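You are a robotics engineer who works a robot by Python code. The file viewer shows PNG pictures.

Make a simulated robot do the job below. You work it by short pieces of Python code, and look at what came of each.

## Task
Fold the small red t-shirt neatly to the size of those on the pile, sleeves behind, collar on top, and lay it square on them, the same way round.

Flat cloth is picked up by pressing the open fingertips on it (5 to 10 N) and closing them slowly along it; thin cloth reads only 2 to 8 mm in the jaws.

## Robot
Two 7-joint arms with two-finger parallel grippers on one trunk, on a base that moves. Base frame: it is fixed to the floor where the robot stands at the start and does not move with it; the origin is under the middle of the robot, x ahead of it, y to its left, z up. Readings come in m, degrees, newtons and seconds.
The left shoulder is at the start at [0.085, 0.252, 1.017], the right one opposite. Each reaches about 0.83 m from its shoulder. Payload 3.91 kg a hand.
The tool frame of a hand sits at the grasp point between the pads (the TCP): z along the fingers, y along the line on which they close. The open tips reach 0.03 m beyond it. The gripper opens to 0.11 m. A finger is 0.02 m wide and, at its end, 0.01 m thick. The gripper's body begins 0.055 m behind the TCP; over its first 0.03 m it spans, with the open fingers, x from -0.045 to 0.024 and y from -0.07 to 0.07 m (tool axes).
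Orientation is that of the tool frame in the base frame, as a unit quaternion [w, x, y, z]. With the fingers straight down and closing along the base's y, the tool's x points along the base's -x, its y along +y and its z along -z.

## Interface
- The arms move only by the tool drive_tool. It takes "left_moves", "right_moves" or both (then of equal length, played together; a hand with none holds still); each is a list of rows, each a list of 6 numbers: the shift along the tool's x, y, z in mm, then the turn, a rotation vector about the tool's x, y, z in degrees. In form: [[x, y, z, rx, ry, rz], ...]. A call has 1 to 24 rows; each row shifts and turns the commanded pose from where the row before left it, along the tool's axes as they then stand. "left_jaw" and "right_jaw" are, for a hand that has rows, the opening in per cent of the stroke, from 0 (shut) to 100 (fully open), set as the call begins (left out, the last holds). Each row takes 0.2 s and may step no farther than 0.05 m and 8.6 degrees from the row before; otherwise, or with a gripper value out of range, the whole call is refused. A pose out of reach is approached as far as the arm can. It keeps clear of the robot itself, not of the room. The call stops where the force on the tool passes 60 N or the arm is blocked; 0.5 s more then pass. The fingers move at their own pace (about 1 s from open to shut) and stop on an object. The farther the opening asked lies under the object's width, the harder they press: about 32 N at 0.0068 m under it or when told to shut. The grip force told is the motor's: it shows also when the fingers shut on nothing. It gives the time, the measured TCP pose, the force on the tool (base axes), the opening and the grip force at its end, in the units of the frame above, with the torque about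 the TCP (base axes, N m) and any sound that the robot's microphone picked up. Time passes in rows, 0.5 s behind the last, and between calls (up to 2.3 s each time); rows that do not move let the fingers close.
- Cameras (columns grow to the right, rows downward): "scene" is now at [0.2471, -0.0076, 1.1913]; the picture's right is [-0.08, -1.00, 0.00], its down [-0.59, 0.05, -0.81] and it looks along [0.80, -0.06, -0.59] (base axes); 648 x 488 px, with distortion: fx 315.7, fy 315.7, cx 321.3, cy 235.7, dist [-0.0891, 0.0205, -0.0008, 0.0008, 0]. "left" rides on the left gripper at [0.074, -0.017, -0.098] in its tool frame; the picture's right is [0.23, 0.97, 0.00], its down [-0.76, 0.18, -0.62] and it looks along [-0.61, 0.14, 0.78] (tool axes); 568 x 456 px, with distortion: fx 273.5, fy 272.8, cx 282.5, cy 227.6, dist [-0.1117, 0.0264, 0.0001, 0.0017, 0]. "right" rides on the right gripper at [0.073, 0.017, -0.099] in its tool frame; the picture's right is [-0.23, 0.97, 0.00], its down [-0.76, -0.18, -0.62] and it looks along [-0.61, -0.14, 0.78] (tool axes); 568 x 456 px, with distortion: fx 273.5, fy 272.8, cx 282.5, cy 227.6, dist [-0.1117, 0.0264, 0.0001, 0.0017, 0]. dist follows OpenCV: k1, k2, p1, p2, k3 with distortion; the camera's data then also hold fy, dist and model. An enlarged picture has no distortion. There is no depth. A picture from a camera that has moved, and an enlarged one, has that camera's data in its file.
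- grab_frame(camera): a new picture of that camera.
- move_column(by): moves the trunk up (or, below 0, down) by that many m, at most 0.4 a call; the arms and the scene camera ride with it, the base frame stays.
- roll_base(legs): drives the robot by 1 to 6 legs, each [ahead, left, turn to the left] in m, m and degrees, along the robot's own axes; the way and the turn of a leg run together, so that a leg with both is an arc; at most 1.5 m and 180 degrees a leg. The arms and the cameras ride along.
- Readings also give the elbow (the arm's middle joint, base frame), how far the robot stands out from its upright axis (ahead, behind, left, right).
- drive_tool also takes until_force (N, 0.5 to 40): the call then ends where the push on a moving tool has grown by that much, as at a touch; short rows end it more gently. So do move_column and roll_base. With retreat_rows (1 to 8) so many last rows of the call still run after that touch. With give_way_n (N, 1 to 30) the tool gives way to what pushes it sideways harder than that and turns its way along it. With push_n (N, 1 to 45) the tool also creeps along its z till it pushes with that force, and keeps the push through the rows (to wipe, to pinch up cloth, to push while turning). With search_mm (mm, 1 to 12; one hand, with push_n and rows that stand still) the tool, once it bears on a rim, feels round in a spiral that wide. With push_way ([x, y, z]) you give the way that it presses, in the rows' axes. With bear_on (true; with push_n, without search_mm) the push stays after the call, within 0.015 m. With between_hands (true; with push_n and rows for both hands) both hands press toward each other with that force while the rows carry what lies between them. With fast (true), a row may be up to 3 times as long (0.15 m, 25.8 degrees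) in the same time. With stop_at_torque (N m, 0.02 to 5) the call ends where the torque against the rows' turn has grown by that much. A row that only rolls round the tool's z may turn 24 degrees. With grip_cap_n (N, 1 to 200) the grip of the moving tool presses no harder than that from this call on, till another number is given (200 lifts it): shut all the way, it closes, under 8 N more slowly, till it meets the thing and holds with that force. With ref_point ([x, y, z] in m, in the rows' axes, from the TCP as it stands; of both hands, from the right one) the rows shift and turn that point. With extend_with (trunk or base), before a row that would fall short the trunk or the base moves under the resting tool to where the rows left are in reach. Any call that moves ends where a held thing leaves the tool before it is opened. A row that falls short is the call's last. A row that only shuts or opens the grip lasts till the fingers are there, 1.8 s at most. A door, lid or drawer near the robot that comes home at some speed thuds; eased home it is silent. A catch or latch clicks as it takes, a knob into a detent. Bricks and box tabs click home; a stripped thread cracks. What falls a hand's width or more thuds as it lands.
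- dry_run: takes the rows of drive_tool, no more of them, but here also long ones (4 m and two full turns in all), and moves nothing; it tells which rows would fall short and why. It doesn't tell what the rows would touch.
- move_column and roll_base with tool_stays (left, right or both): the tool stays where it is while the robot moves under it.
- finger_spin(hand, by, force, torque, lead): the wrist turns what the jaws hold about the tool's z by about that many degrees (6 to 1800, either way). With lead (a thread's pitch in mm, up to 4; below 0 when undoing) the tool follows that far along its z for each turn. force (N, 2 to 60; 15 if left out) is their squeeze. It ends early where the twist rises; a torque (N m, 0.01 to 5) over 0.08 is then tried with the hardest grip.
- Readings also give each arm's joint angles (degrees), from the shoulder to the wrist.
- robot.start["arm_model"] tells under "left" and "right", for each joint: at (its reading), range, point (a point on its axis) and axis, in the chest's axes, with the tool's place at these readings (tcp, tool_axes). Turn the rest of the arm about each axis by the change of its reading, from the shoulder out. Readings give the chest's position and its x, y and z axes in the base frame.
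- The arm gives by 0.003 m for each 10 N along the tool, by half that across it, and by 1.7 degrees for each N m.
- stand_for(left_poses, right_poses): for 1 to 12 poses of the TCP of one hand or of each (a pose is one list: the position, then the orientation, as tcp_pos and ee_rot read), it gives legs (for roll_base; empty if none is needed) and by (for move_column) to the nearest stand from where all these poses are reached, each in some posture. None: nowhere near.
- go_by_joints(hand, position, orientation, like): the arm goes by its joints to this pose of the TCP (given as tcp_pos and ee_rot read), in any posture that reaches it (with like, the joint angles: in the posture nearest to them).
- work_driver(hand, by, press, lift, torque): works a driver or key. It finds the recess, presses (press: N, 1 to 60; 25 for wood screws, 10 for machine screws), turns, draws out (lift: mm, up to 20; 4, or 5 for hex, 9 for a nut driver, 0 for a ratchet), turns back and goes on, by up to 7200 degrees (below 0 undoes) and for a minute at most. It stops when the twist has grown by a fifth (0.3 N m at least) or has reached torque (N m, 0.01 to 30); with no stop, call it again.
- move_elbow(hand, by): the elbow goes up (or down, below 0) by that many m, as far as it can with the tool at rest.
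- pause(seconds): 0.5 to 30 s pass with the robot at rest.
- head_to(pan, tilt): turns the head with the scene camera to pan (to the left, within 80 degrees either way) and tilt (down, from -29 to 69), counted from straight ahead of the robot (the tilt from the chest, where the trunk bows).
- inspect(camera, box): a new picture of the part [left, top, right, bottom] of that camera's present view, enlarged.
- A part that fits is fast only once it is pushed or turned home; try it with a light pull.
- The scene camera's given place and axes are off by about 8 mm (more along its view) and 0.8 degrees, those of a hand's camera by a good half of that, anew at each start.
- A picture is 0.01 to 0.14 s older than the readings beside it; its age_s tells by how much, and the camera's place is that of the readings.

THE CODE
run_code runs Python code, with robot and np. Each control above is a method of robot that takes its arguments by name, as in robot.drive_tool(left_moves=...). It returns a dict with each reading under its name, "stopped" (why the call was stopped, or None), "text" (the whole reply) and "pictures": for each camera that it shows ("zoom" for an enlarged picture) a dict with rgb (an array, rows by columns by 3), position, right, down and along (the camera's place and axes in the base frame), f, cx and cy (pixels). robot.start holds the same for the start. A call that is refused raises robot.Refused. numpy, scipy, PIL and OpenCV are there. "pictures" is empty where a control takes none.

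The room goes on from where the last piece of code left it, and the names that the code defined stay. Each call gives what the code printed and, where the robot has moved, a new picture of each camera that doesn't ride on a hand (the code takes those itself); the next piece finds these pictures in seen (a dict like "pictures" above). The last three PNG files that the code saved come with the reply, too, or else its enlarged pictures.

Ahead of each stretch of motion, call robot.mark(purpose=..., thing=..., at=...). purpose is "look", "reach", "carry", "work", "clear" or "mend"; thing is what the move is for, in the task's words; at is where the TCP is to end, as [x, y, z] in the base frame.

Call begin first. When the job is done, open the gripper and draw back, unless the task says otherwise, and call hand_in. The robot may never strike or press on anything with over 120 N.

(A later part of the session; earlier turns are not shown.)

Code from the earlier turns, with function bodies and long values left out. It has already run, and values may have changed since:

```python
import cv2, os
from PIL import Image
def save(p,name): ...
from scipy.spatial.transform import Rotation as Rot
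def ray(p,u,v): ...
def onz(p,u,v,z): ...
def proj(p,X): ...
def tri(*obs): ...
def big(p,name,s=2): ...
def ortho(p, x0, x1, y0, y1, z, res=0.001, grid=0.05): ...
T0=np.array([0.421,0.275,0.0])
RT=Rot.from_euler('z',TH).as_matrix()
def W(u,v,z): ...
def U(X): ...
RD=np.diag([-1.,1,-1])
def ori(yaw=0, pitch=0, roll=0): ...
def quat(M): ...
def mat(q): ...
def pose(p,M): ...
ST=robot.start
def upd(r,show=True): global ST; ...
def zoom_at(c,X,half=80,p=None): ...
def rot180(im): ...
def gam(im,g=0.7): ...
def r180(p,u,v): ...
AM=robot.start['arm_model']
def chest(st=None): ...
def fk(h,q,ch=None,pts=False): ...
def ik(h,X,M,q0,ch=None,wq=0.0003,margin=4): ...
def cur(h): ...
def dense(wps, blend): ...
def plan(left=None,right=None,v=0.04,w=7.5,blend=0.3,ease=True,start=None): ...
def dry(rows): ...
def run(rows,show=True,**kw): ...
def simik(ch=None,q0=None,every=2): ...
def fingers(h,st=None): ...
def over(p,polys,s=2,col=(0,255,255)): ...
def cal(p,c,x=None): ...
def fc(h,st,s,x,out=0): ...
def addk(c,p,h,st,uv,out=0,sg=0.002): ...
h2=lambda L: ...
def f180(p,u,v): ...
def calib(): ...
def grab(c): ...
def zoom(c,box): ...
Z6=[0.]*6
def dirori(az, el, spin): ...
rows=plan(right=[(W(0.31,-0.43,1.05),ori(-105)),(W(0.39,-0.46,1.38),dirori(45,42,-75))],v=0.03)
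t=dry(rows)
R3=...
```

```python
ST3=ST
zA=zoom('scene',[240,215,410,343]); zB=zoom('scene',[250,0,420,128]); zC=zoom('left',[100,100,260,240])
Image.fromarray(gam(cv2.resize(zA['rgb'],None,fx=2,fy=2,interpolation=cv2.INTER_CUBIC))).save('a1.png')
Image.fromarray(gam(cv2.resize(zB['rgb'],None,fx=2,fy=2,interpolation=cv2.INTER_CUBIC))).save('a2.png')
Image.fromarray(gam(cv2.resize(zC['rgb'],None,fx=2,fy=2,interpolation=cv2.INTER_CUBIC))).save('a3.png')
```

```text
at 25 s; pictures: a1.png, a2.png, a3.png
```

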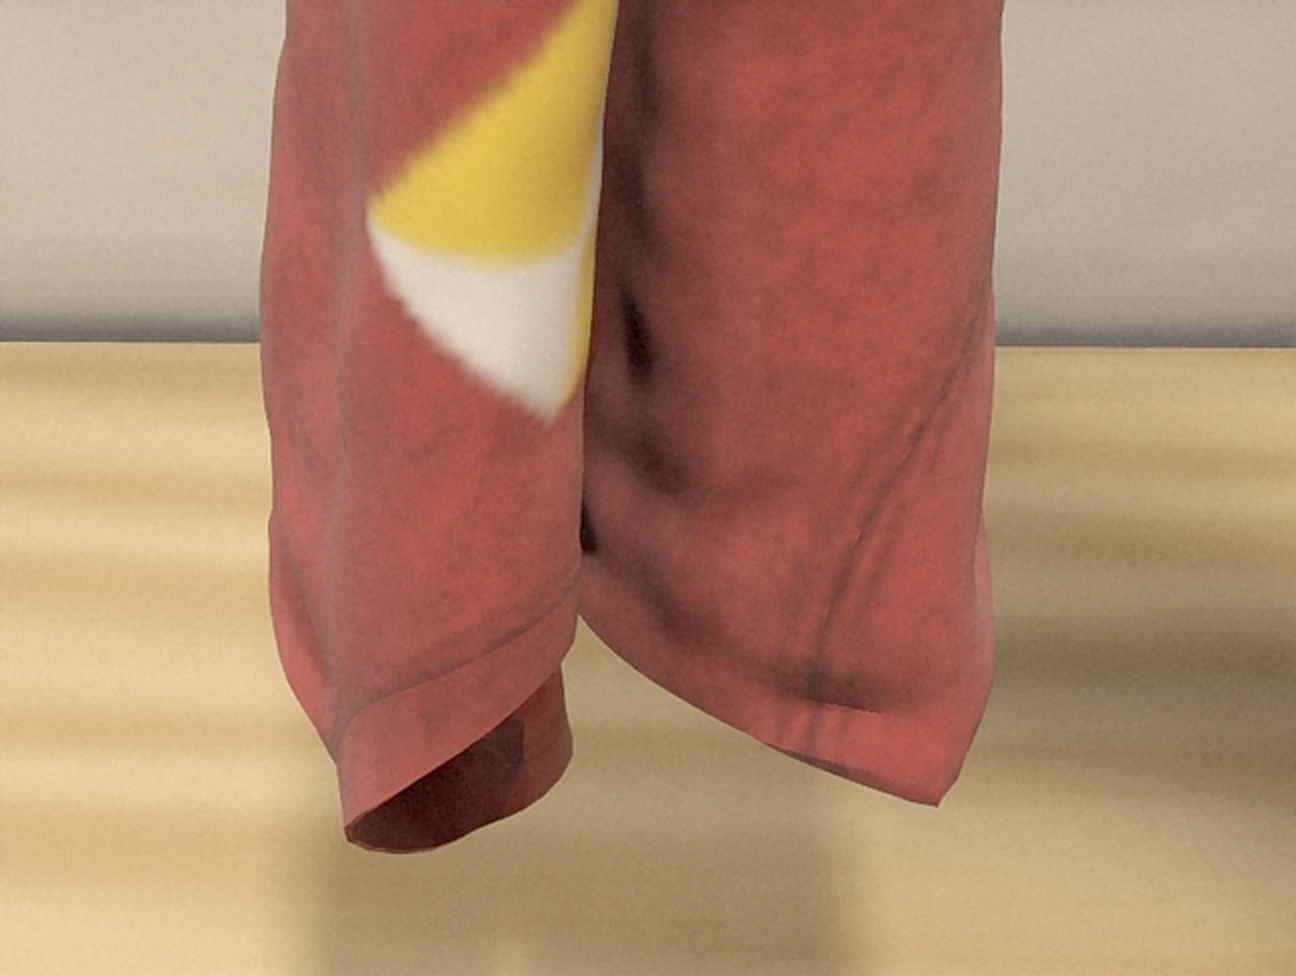

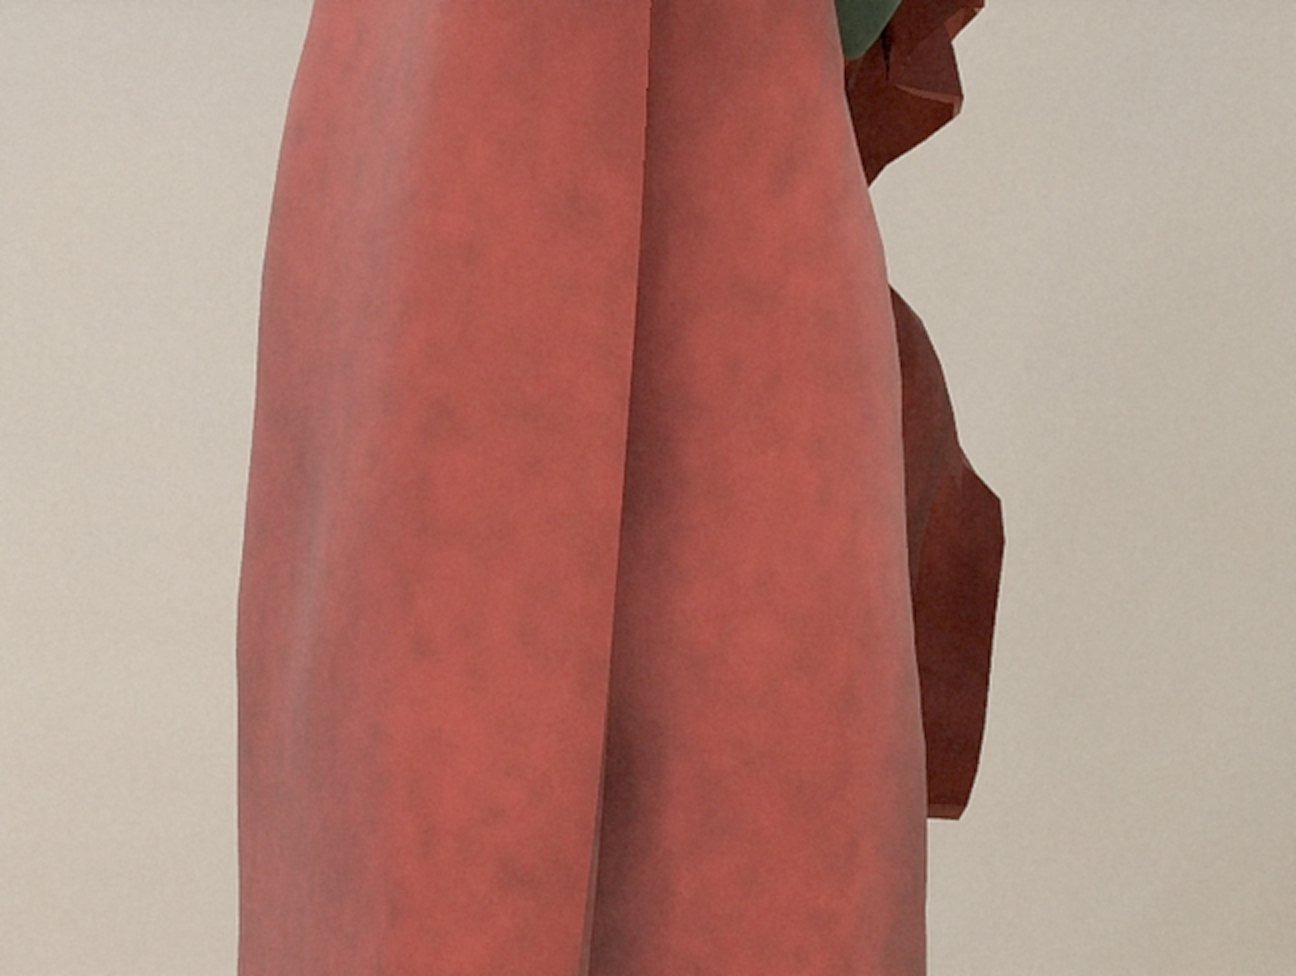

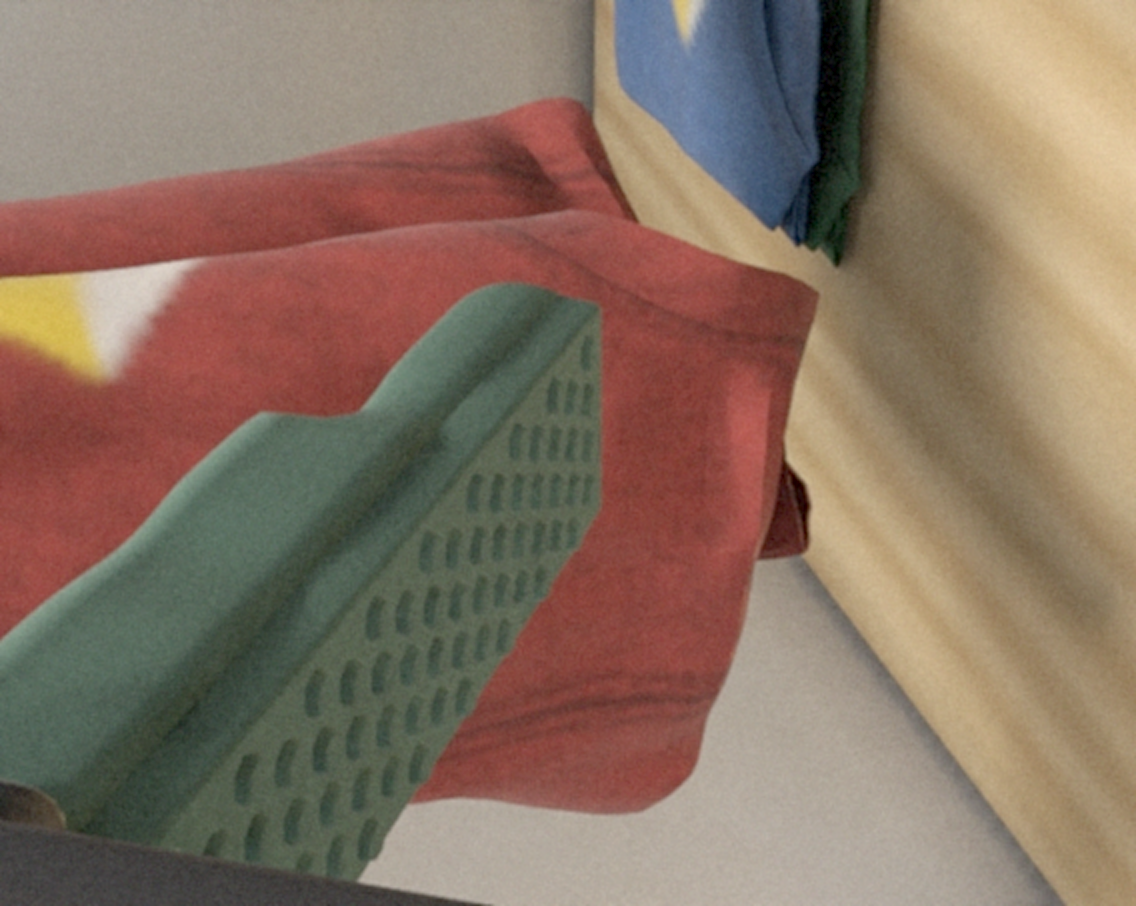

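```python
def t2(*obs):
    X,e=tri(*[(p,u/2-.25,v/2-.25) for p,u,v in obs]); return U(X),e
print('collar tip',t2((zA,347,830),(zC,819,292)))
print('kite side',t2((zA,368,212),(zC,103,382)))
print('kite top',t2((zA,552,422),(zC,203,259)))
print('right lobe seam',t2((zA,815,757),(zC,607,187)))
print('right lobe corner',t2((zA,938,804),(zC,590,110)))
print('left lobe seam',t2((zA,290,690),(zC,718,695)))
print('behind',t2((zA,570,750),(zC,805,550)))
def epi(pa,uv,pb,im,s=2,d0=0.25,d1=0.8):
    o,d=ray(pa,uv[0]/2-.25,uv[1]/2-.25)
    for t in np.arange(d0,d1,0.02):
        X=o+d*t; q=(proj(pb,X)[0]+.5)*s-.5; cv2.circle(im,tuple(np.round(q).astype(int)),3,(0,255,255),-1); cv2.putText(im,'%.3f'%U(X)[1],tuple(np.round(q).astype(int)+5),0,0.4,(255,255,255),1)
im=gam(cv2.resize(zA['rgb'],None,fx=2,fy=2,interpolation=cv2.INTER_CUBIC))
for uv in ((718,695),(765,530),(690,780)): epi(zC,uv,zA,im)
Image.fromarray(im).save('a1.png')
```

```text
collar tip (array([ 0.3223, -0.3661,  0.9975]), [0.0032, 0.0032])
kite side (array([ 0.3387, -0.3777,  1.1287]), [0.0005, 0.0005])
kite top (array([ 0.3246, -0.4038,  1.1039]), [0.0032, 0.0032])
right lobe seam (array([ 0.33  , -0.4485,  1.0125]), [0.0005, 0.0005])
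right lobe corner (array([ 0.3203, -0.4694,  1.0101]), [0.0006, 0.0006])
left lobe seam (array([ 0.381 , -0.3434,  1.0098]), [0.0269, 0.0269])
behind (array([ 0.3907, -0.3999,  0.9673]), [0.0192, 0.0192])
at 25 s; pictures: a1.png
```

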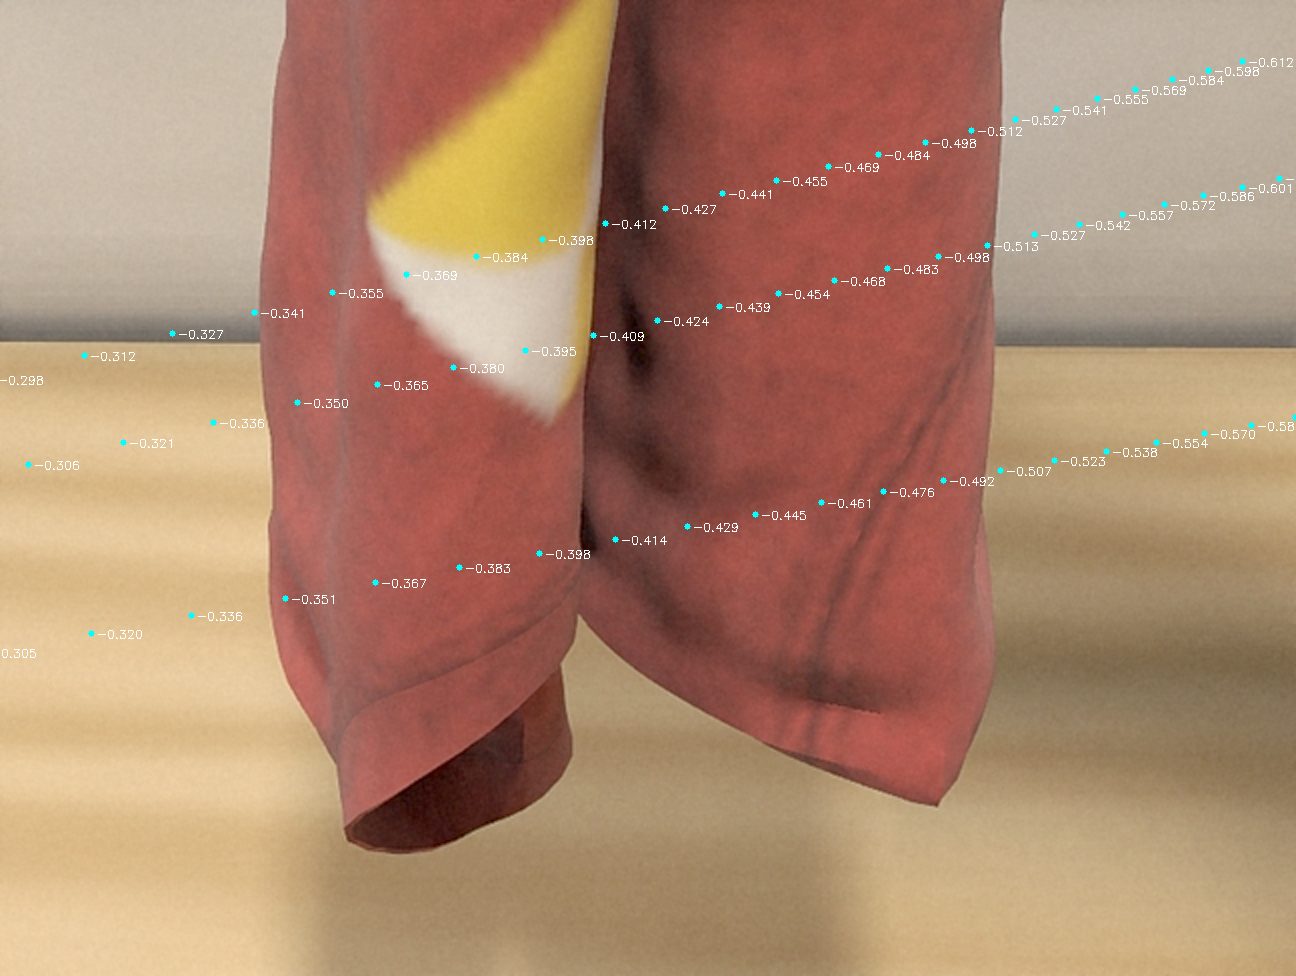

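```python
def onv(p,u,v,val,ax=1):
    o,d=ray(p,u,v); o=U(o); d=d@RT; return o+d*(val-o[ax])/d[ax]
for uv in ((819,292),(790,430),(765,530),(718,695),(690,780),(640,812),(440,800)): print(uv,onv(zC,uv[0]/2,uv[1]/2,-0.355))
for z in (0.99,1.0,1.01,1.02): print(onv(zC,805/2,550/2,z,2))
def frame(zdir,xdir):
    z=np.array(zdir,float);z/=np.linalg.norm(z);x=np.array(xdir,float);x-=z*(x@z);x/=np.linalg.norm(x)
    return RT@np.stack([x,np.cross(z,x),z],1)
def multi(h,X,M,n=8,ch=None,seed=0):
    rs=np.random.RandomState(seed); rg=np.array(AM[h]['range']); out=[]
    for i in range(n):
        q0=ST[h+'_joint angles'] if i==0 else rg[:,0]+(rg[:,1]-rg[:,0])*(0.15+0.7*rs.rand(7))
        q,e,a=ik(h,X,M,q0,ch)
        if e<0.003 and a<1: print('  ',np.round(q),'elbow',U(fk(h,q,ch,True)[2][3]))
c,s=np.cos(np.radians(50)),np.sin(np.radians(50))
for nm,zd,xd in (('fwd-up cam top',(c,0,s),(-s,0,c)),('fwd-up cam low',(c,0,s),(s,0,-c)),('right-up cam top',(0,-c,s),(0,s,c)),('right-up cam low',(0,-c,s),(0,-s,-c))):
    print(nm); M=frame(zd,xd); X=W(0.38,-0.36,1.14)
    rows=plan(left=[(X-0.08*M[:,2],M),(X,M)]); dry(rows); simik()
```

```text
(819, 292) [ 0.3145 -0.355   1.001 ]
(790, 430) [ 0.3462 -0.355   1.0051]
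(765, 530) [ 0.3711 -0.355   1.0093]
(718, 695) [ 0.416  -0.355   1.0183]
(690, 780) [ 0.4411 -0.355   1.0243]
(640, 812) [ 0.4482 -0.355   1.0367]
(440, 800) [ 0.4322 -0.355   1.0822]
[ 0.3902 -0.3732  0.99  ]
[ 0.3765 -0.3531  1.    ]
[ 0.3628 -0.3329  1.01  ]
[ 0.3491 -0.3128  1.02  ]
fwd-up cam top
20 rows: left hand would fall short: row 16, 17, 18 (row 16: the arm would meet the robot's body; short by 0.012 m and 6.0 degrees; another posture of the arm reaches the last pose; with extend_with the robot looks for a place from which the rows are in reach)
left q [  30.  -19.  -15.  114.  -36.   15. -168.] worst [0.013 9.416] elbow [-0.0163 -0.281   0.8584]
fwd-up cam low
22 rows: left hand would fall short: row 7, 8, 9, 10, 11, 12, 13, 14, 15, 16, 17, 18, 19, 20 (row 7: joint 4 at its end (1 is at the shoulder); short by 0.012 m and 7.0 degrees; another posture of the arm reaches the last pose; with extend_with the robot looks for a place from which the rows are in reach)
left q [  44.   17.  -25.  114. -160.   -9. -168.] worst [ 0.062 41.523] elbow [ 0.062  -0.0779  0.8748]
right-up cam top
19 rows: every row is in reach
left q [  80.   33.  -70.   91.   35.   59. -135.] worst [0.    0.001] elbow [ 0.1731 -0.0092  1.0082]
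right-up cam low
19 rows: left hand would fall short: row 9, 10, 11, 12, 13, 14, 15, 16, 17 (row 9: joint 7 at its end (1 is at the shoulder); short by 0.01 m and 5.0 degrees; another posture of the arm reaches the last pose; with extend_with the robot looks for a place from which the rows are in reach)
left q [  72.   30.  -59.   91. -156.  -56. -128.] worst [ 0.023 11.206] elbow [ 0.1597 -0.0222  0.9781]
at 25 s; pictures: scene
```

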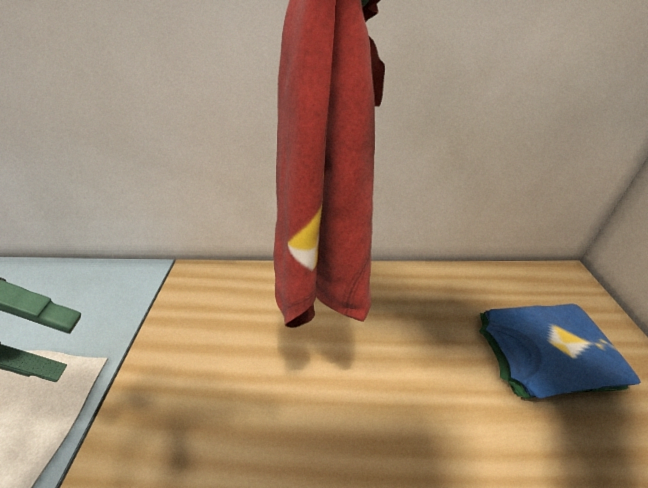

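```python
MR=cur('right')[1]
for nm,zd,xd in (('up cam near',(0,-0.17,1),(-1,0,0)),('up cam far',(0,-0.17,1),(1,0,0))):
    print(nm); M=frame(zd,xd); X=W(0.395,-0.352,1.115)
    mid=frame((0,-1,0.2),(-1,0,0) if 'near' in nm else (0,0,1))
    rows=plan(left=[(W(0.32,-0.24,1.04),mid),(X-0.06*M[:,2],M)],right=[(W(0.39,-0.46,1.44),MR),(W(0.39,-0.46,1.49),MR)]); dry(rows); simik()
    multi('left',X,M,6)
```

```text
up cam near
17 rows: left hand would fall short: row 15, 16, 17 (row 15: the arm would meet the robot's body; short by 0.012 m and 7.0 degrees; another posture of the arm reaches the last pose; with extend_with the robot looks for a place from which the rows are in reach)
left q [  48.  -19.    9.   71.  -37.   86. -168.] worst [ 0.021 11.217] elbow [ 0.0775 -0.2698  0.8886]
right q [156.   9. -66.  46. -78.  96. -54.] worst [0.    0.001] elbow [ 0.1602 -0.6951  1.3977]
   [  76.   17.  -71.   73. -133.  -87.  -52.] elbow [ 0.1863 -0.0968  0.9717]
   [ 72.  15. -64.  73.  42.  84. 131.] elbow [ 0.1764 -0.1042  0.9566]
   [ 51. -19.  -1.  73. 154. -78.  -5.] elbow [ 0.091  -0.2748  0.8986]
up cam far
29 rows: every row is in reach
left q [ 76.  15. -79.  63.  51.  99. -51.] worst [0.    0.002] elbow [ 0.1866 -0.1058  0.9691]
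right q [156.   9. -66.  46. -78.  96. -54.] worst [0.    0.001] elbow [ 0.1602 -0.6951  1.3977]
   [ 54.  -5. -21.  73.  -3.  74. -20.] elbow [ 0.1107 -0.2051  0.8923]
   [ 54.  -3. -25.  73.   1.  74. -23.] elbow [ 0.1153 -0.1938  0.8941]
   [ 51. -15.  -7.  73. -20.  77.  -9.] elbow [ 0.0951 -0.2552  0.8939]
   [ 64.  10. -49.  73.  28.  79. -40.] elbow [ 0.1523 -0.1293  0.9254]
at 25 s; pictures: scene
```

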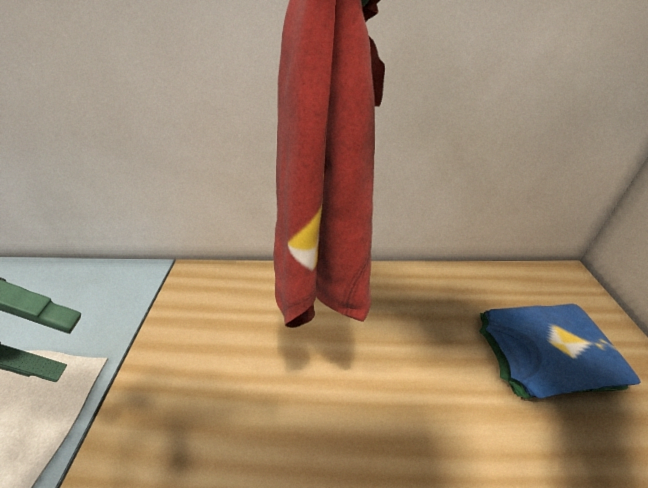

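```python
MU=frame((0,-0.15,1),(1,0,0)); XP=W(0.385,-0.345,1.085)
mid=frame((0.1,-1,0.25),(0,0,1))
rows=plan(left=[(W(0.33,-0.22,1.04),mid),(XP,MU)],right=[(W(0.38,-0.46,1.51),MR),(W(0.38,-0.46,1.51),MR)],w=8.3,blend=0.2); t=dry(rows); simik()
def minz(h,every=2,q=None):
    q=ST[h+'_joint angles'] if q is None else q; lo=[]
    for p,m in plan.poses[h][::every]+[plan.poses[h][-1]]:
        q,e,a=ik(h,p,m,q); P=fk(h,q,None,True)[2]; lo.append([P[3][2],P[5][2]])
    return np.min(lo,0)
print('lowest elbow, wrist',minz('left'))
if 'every row' in t:
    robot.mark(purpose='reach',thing='shoulder of the small red t-shirt',at=list(XP+[0,0,0.05]))
    r=run(rows,left_jaw=36)
    print(U(ST['left_elbow']))
    S4=grab('scene');L4=grab('left')
    z4=zoom_at('scene',W(0.38,-0.39,1.14),80,S4)
    big(z4,'a1.png'); big(L4,'a2.png')
```

```text
27 rows: every row is in reach
left q [ 78.  18. -79.  71.  53.  95. -55.] worst [0.    0.002] elbow [ 0.1893 -0.0921  0.9776]
right q [159.   7. -66.  40. -78.  98. -56.] worst [0.    0.002] elbow [ 0.1486 -0.6807  1.4102]
lowest elbow, wrist [0.9776 0.8967]
t=31.8 stopped=None
 left U=[ 0.3851 -0.344   1.0852] F=[0.3, -0.4, 0.0] w=0.0397 g=0.1 q=[78.2, 18.0, -80.6, 71.1, 53.7, 96.1, -55.3]
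 right U=[ 0.3797 -0.4602  1.5097] F=[1.1, -1.1, -1.8] w=0.0080 g=19.1 q=[158.5, 6.8, -65.9, 41.2, -78.4, 98.2, -55.5]
["left joints allow a turn about the tool's z of: [160.0, -230.0]", "right joints allow a turn about the tool's z of: [230.0, -110.0]"]
[ 0.1908 -0.0918  0.981 ]
at 32 s; pictures: scene, a1.png, a2.png
```

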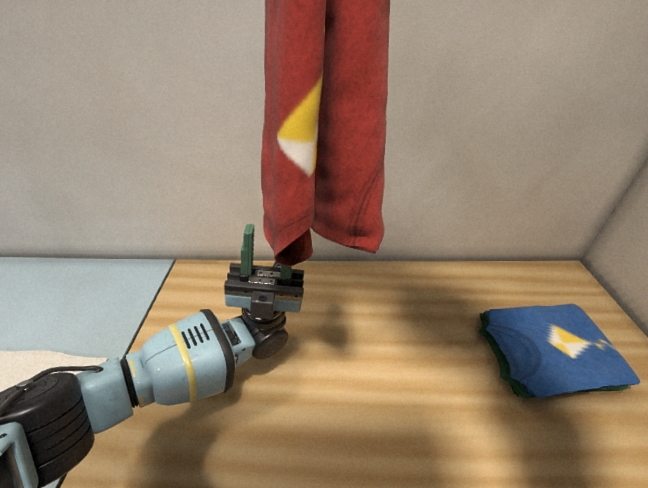

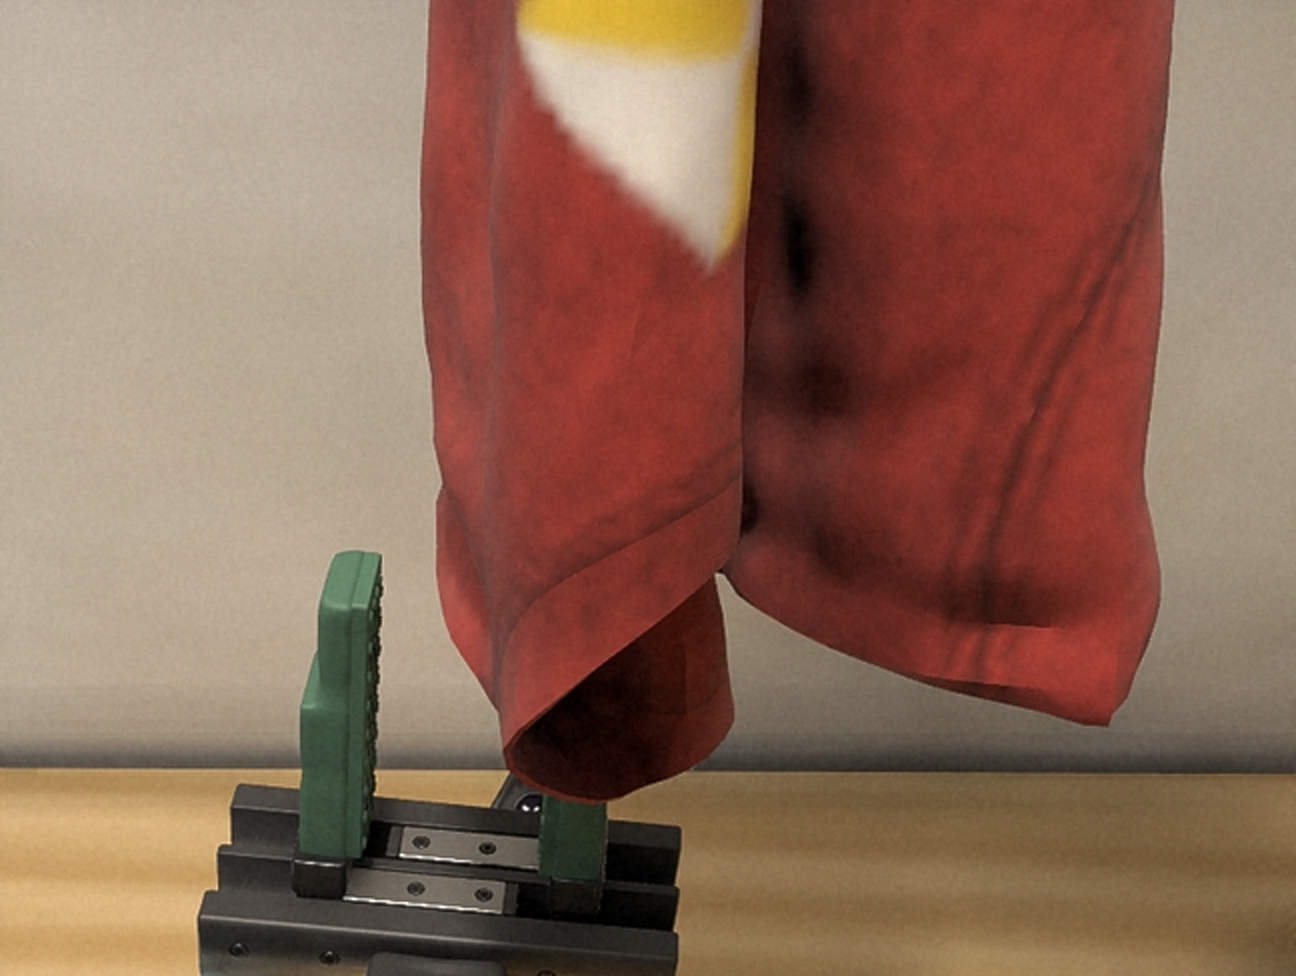

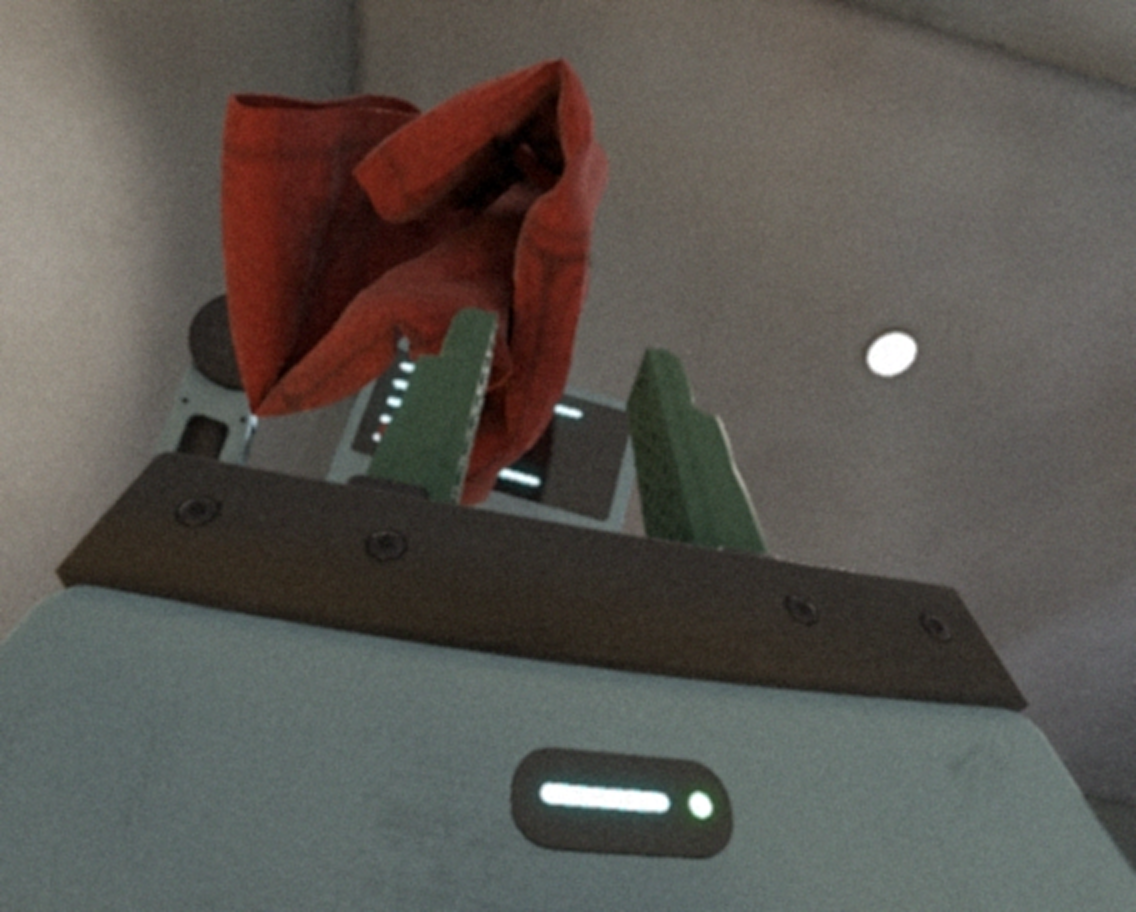

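```python
for uv,z in (((555,255),1.148),((545,340),1.141),((520,440),1.135),((562,62),1.16),((385,215),1.15)): print(uv,onv(L4,uv[0]/2,uv[1]/2,z,2))
print('corner',t2((z4,1110,724),(L4,255,415)))
print('seam r',t2((z4,975,690),(L4,300,385)))
print([onv(z4,u/2,v/2,uu,0) for u,v,uu in ((437,580,0.405),(450,640,0.38),(505,750,0.31))])
def fing_at(X,M,w): return [np.array([X+M@np.array([x,s*y,0.03]) for x,y in ((-.01,w/2),(.01,w/2),(.01,w/2+.01),(-.01,w/2+.01))]) for s in (1,-1)]
XG=W(0.382,-0.351,1.138)
zz=zoom('left',[170,20,370,260])
Image.fromarray(gam(over(zz,fing_at(XG,MU,0.04)+fingers('left'),2))).save('a1.png')
```

```text
(555, 255) [ 0.4004 -0.3605  1.148 ]
(545, 340) [ 0.3754 -0.3568  1.141 ]
(520, 440) [ 0.3385 -0.3567  1.135 ]
(562, 62) [ 0.4499 -0.3721  1.16  ]
(385, 215) [ 0.3979 -0.4155  1.15  ]
corner (array([ 0.3027, -0.4687,  1.1468]), [0.0013, 0.0013])
seam r (array([ 0.324 , -0.4469,  1.1415]), [0.0053, 0.0053])
[array([ 0.405 , -0.3379,  1.1004]), array([ 0.38  , -0.3444,  1.1031]), array([ 0.31  , -0.3666,  1.1341])]
at 32 s; pictures: a1.png
```

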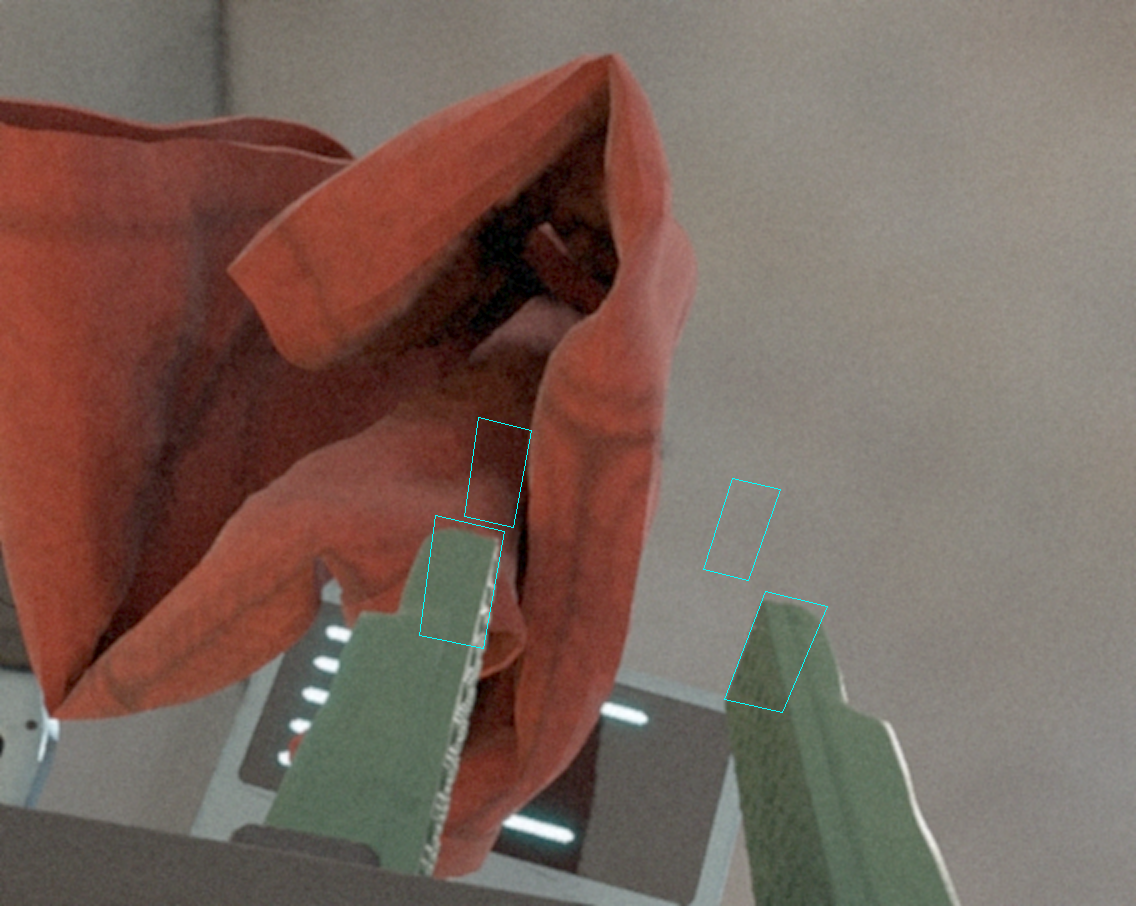

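```python
XG=W(0.386,-0.354,1.143)
rows=plan(left=[(W(0.386,-0.353,1.105),MU),(XG,MU)],v=0.018)
r=run(rows,left_jaw=42,show=False)
La=grab('left')
r=upd(robot.drive_tool(left_moves=[Z6]*4,left_jaw=0))
Lb=grab('left'); z5=zoom_at('scene',W(0.38,-0.39,1.14),80)
Image.fromarray(gam(np.hstack([La['rgb'],Lb['rgb']]))).save('a1.png'); big(z5,'a2.png',1.5)
```

```text
t=35.0 stopped=None
 left U=[ 0.3864 -0.354   1.1428] F=[0.0, -0.4, 0.0] w=0.0026 g=31.5 q=[82.4, 19.8, -79.0, 78.8, 56.7, 88.5, -57.9]
 right U=[ 0.3797 -0.4602  1.5097] F=[1.0, -1.2, -1.8] w=0.0080 g=19.3 q=[158.6, 6.7, -65.9, 41.1, -78.4, 98.2, -55.5]
at 36 s; pictures: scene, a1.png, a2.png
```

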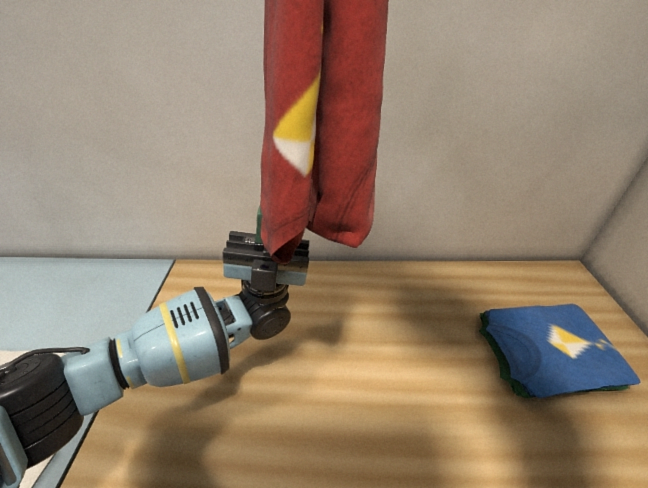

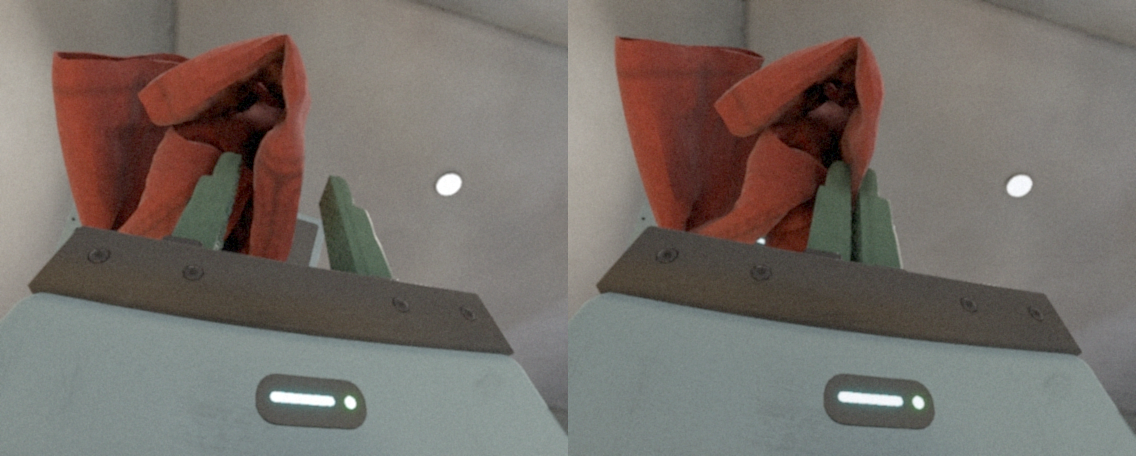

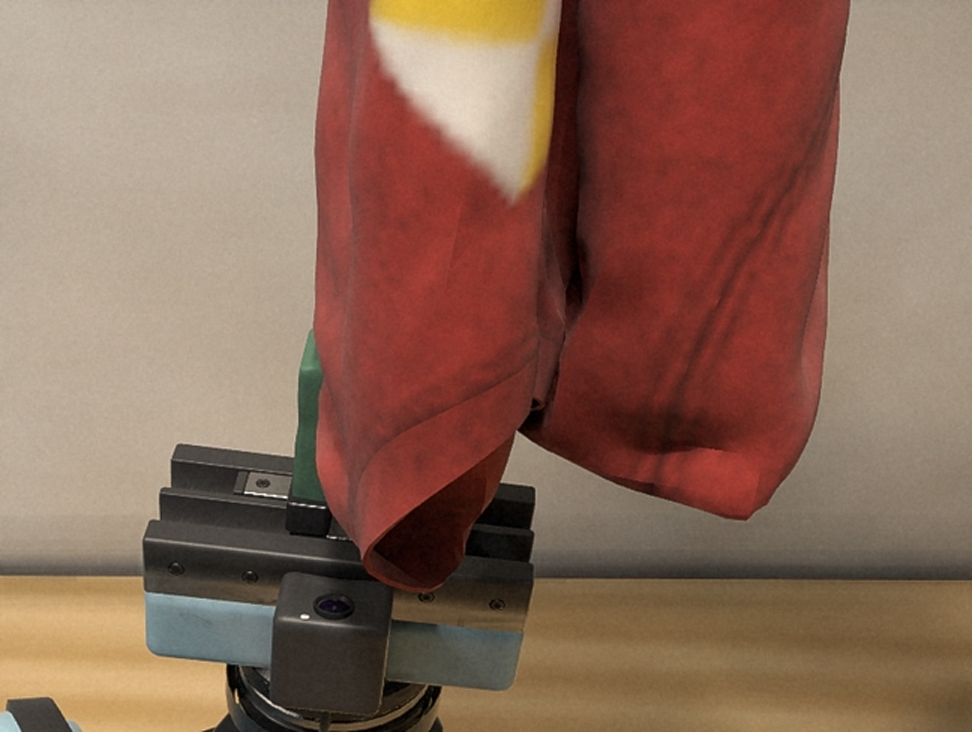

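```python
def lroll(a): return frame((0,-np.sin(np.radians(a)),np.cos(np.radians(a))),(1,0,0))
LW=[(W(0.39,-0.34,1.17),lroll(45)),(W(0.40,-0.34,1.24),lroll(90)),(W(0.41,-0.39,1.33),lroll(135))]
RW=[(W(0.37,-0.58,1.40),dirori(55,45,-75)),(W(0.36,-0.65,1.24),dirori(65,48,-75)),(W(0.36,-0.60,1.10),dirori(70,50,-75))]
rows=plan(left=LW,right=RW,v=0.035,w=7); t=dry(rows); simik()
print([round(float(np.linalg.norm(a[0]-b[0])),3) for a,b in zip(plan.poses['left'],plan.poses['right'])])
```

```text
20 rows: every row is in reach
left q [ 166.   13. -134.   63.    5.   72.   27.] worst [0.    0.003] elbow [ 0.142  -0.1114  1.4128]
right q [102.  61. -66. 114. -72.  58. -56.] worst [0.    0.003] elbow [ 0.1014 -0.9492  1.1412]
[0.382, 0.374, 0.359, 0.347, 0.339, 0.333, 0.325, 0.316, 0.308, 0.301, 0.298, 0.3, 0.3, 0.299, 0.295, 0.29, 0.288, 0.29, 0.297, 0.308, 0.315]
at 36 s; pictures: scene
```

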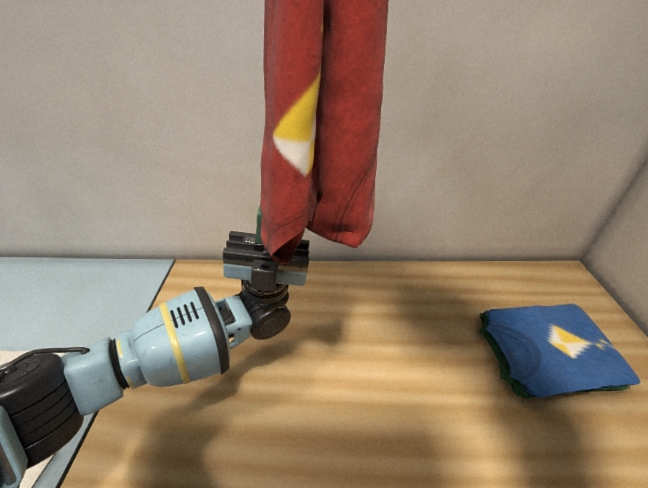

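```python
robot.mark(purpose='work',thing='small red t-shirt',at=list(LW[-1][0]))
r=run(rows)
Sa=grab('scene')
if not r['stopped']:
    robot.mark(purpose='clear',thing='hem of the small red t-shirt',at=list(W(0.30,-0.68,1.12)))
    rows=plan(right=[(W(0.30,-0.68,1.12),dirori(65,65,-75))],v=0.025)
    rows['right_moves']=[Z6]*2+rows['right_moves']
    r=run(rows,right_jaw=50)
S5=grab('scene');R5=grab('right');L5=grab('left')
big(Sa,'a1.png',1);big(S5,'a2.png');Image.fromarray(gam(np.hstack([L5['rgb'],R5['rgb']]))).save('a3.png')
```

```text
t=40.2 stopped=None
 left U=[ 0.4092 -0.3888  1.33  ] F=[-0.2, -0.2, -0.7] w=0.0026 g=31.8 q=[158.7, 18.6, -117.3, 63.4, -12.6, 72.2, 36.5]
 right U=[ 0.3599 -0.5996  1.1004] F=[1.0, -2.0, -2.8] w=0.0077 g=18.7 q=[103.1, 61.4, -66.7, 113.8, -71.9, 57.7, -57.1]
["left joints allow a turn about the tool's z of: [230.0, -150.0]", "right joints allow a turn about the tool's z of: [230.0, -110.0]"]
t=43.7 stopped=None
 left U=[ 0.4093 -0.3893  1.33  ] F=[-0.2, -0.3, -0.7] w=0.0026 g=31.7 q=[158.8, 18.6, -117.3, 63.4, -12.6, 72.1, 36.5]
 right U=[ 0.2986 -0.6802  1.1206] F=[1.7, -2.9, -3.2] w=0.0547 g=0.2 q=[89.3, 86.8, -58.4, 125.1, -48.1, 40.8, -83.2]
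["right joints allow a turn about the tool's z of: [250.0, -90.0]"]
at 45 s; pictures: scene, a1.png, a2.png, a3.png
```

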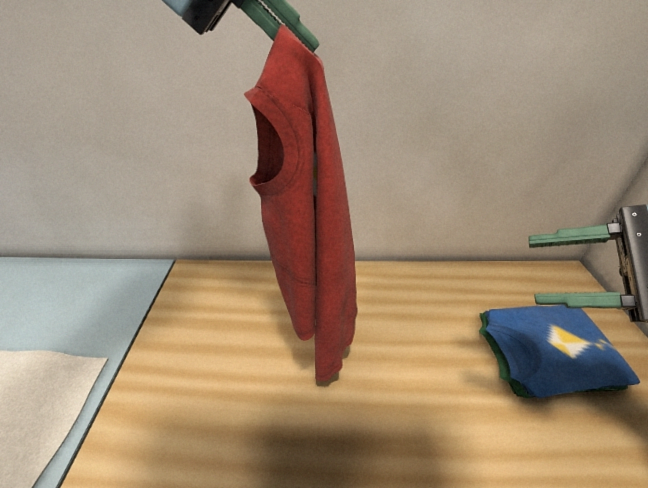

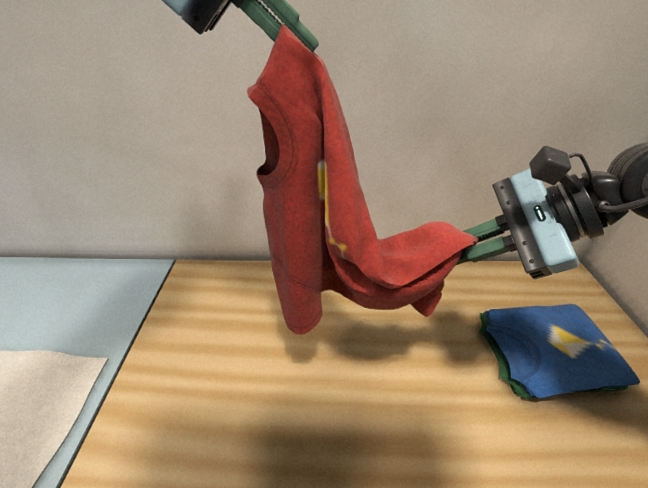

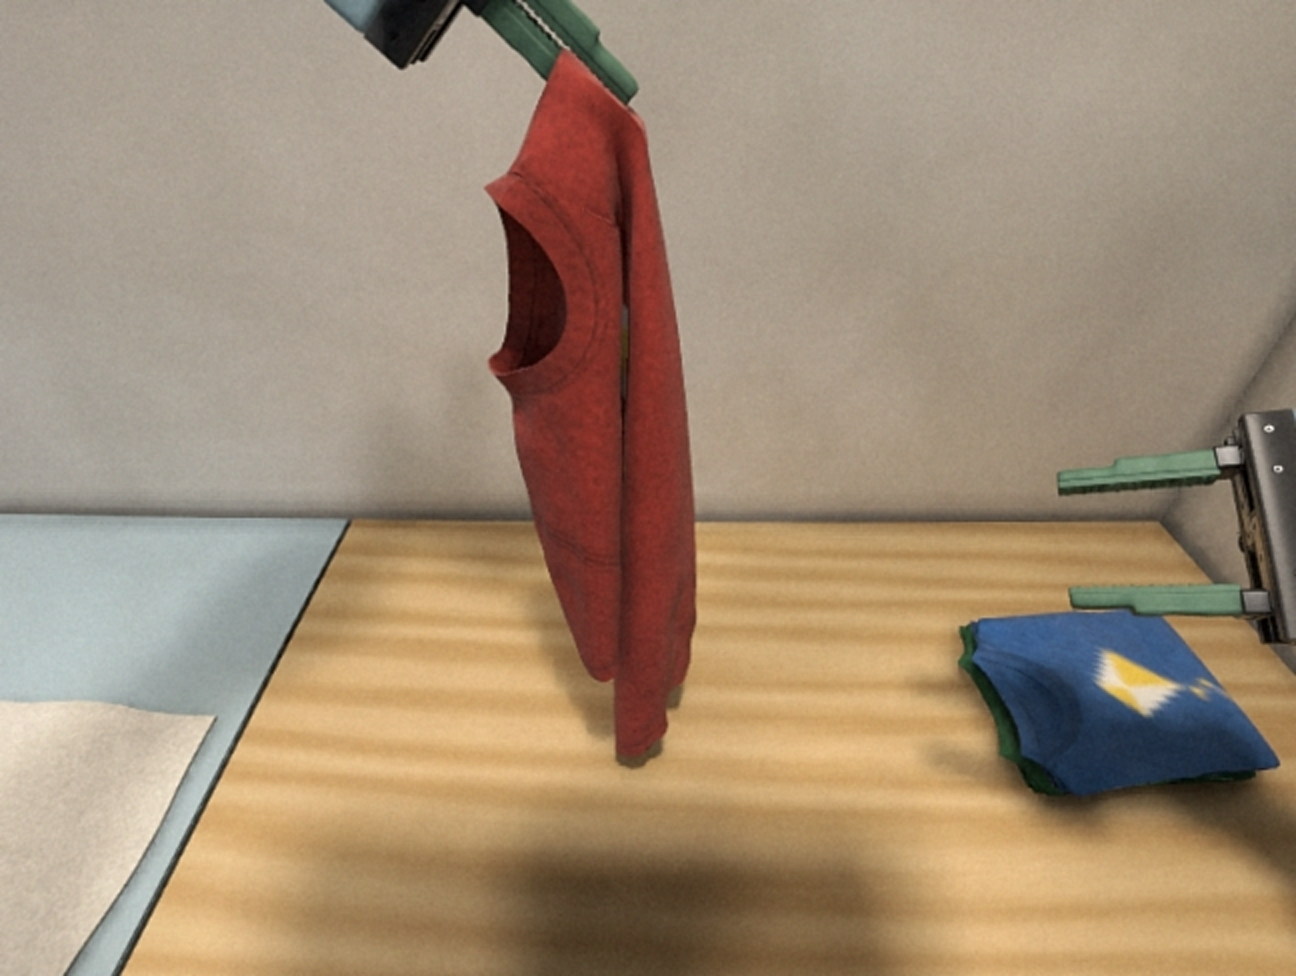

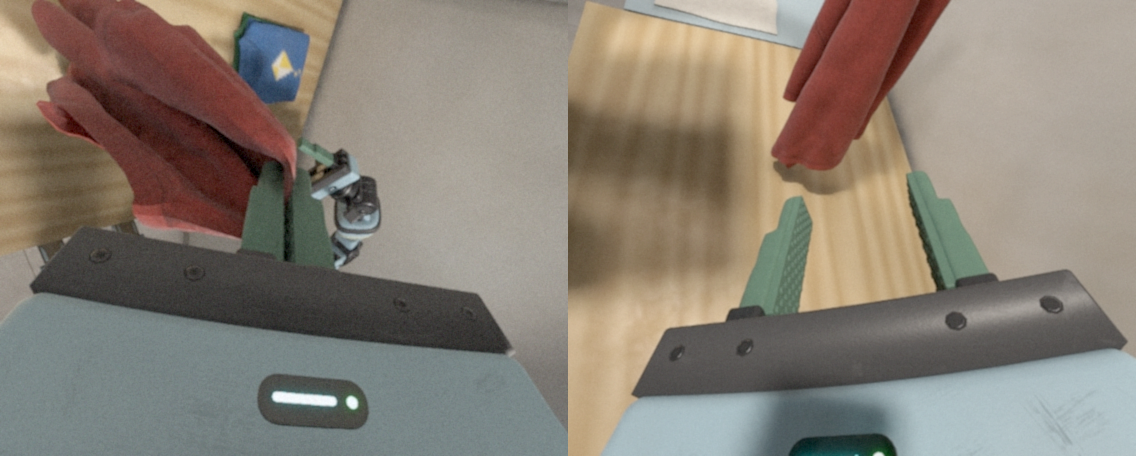

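```python
zA=zoom('scene',[200,160,440,340]); zC=zoom('left',[0,0,290,250]); zD=zoom('right',[170,0,400,185])
for z,n in ((zA,'a1.png'),(zC,'a2.png'),(zD,'a3.png')): Image.fromarray(gam(cv2.resize(z['rgb'],None,fx=2,fy=2,interpolation=cv2.INTER_CUBIC))).save(n)
```

```text
at 48 s; pictures: a1.png, a2.png, a3.png
```

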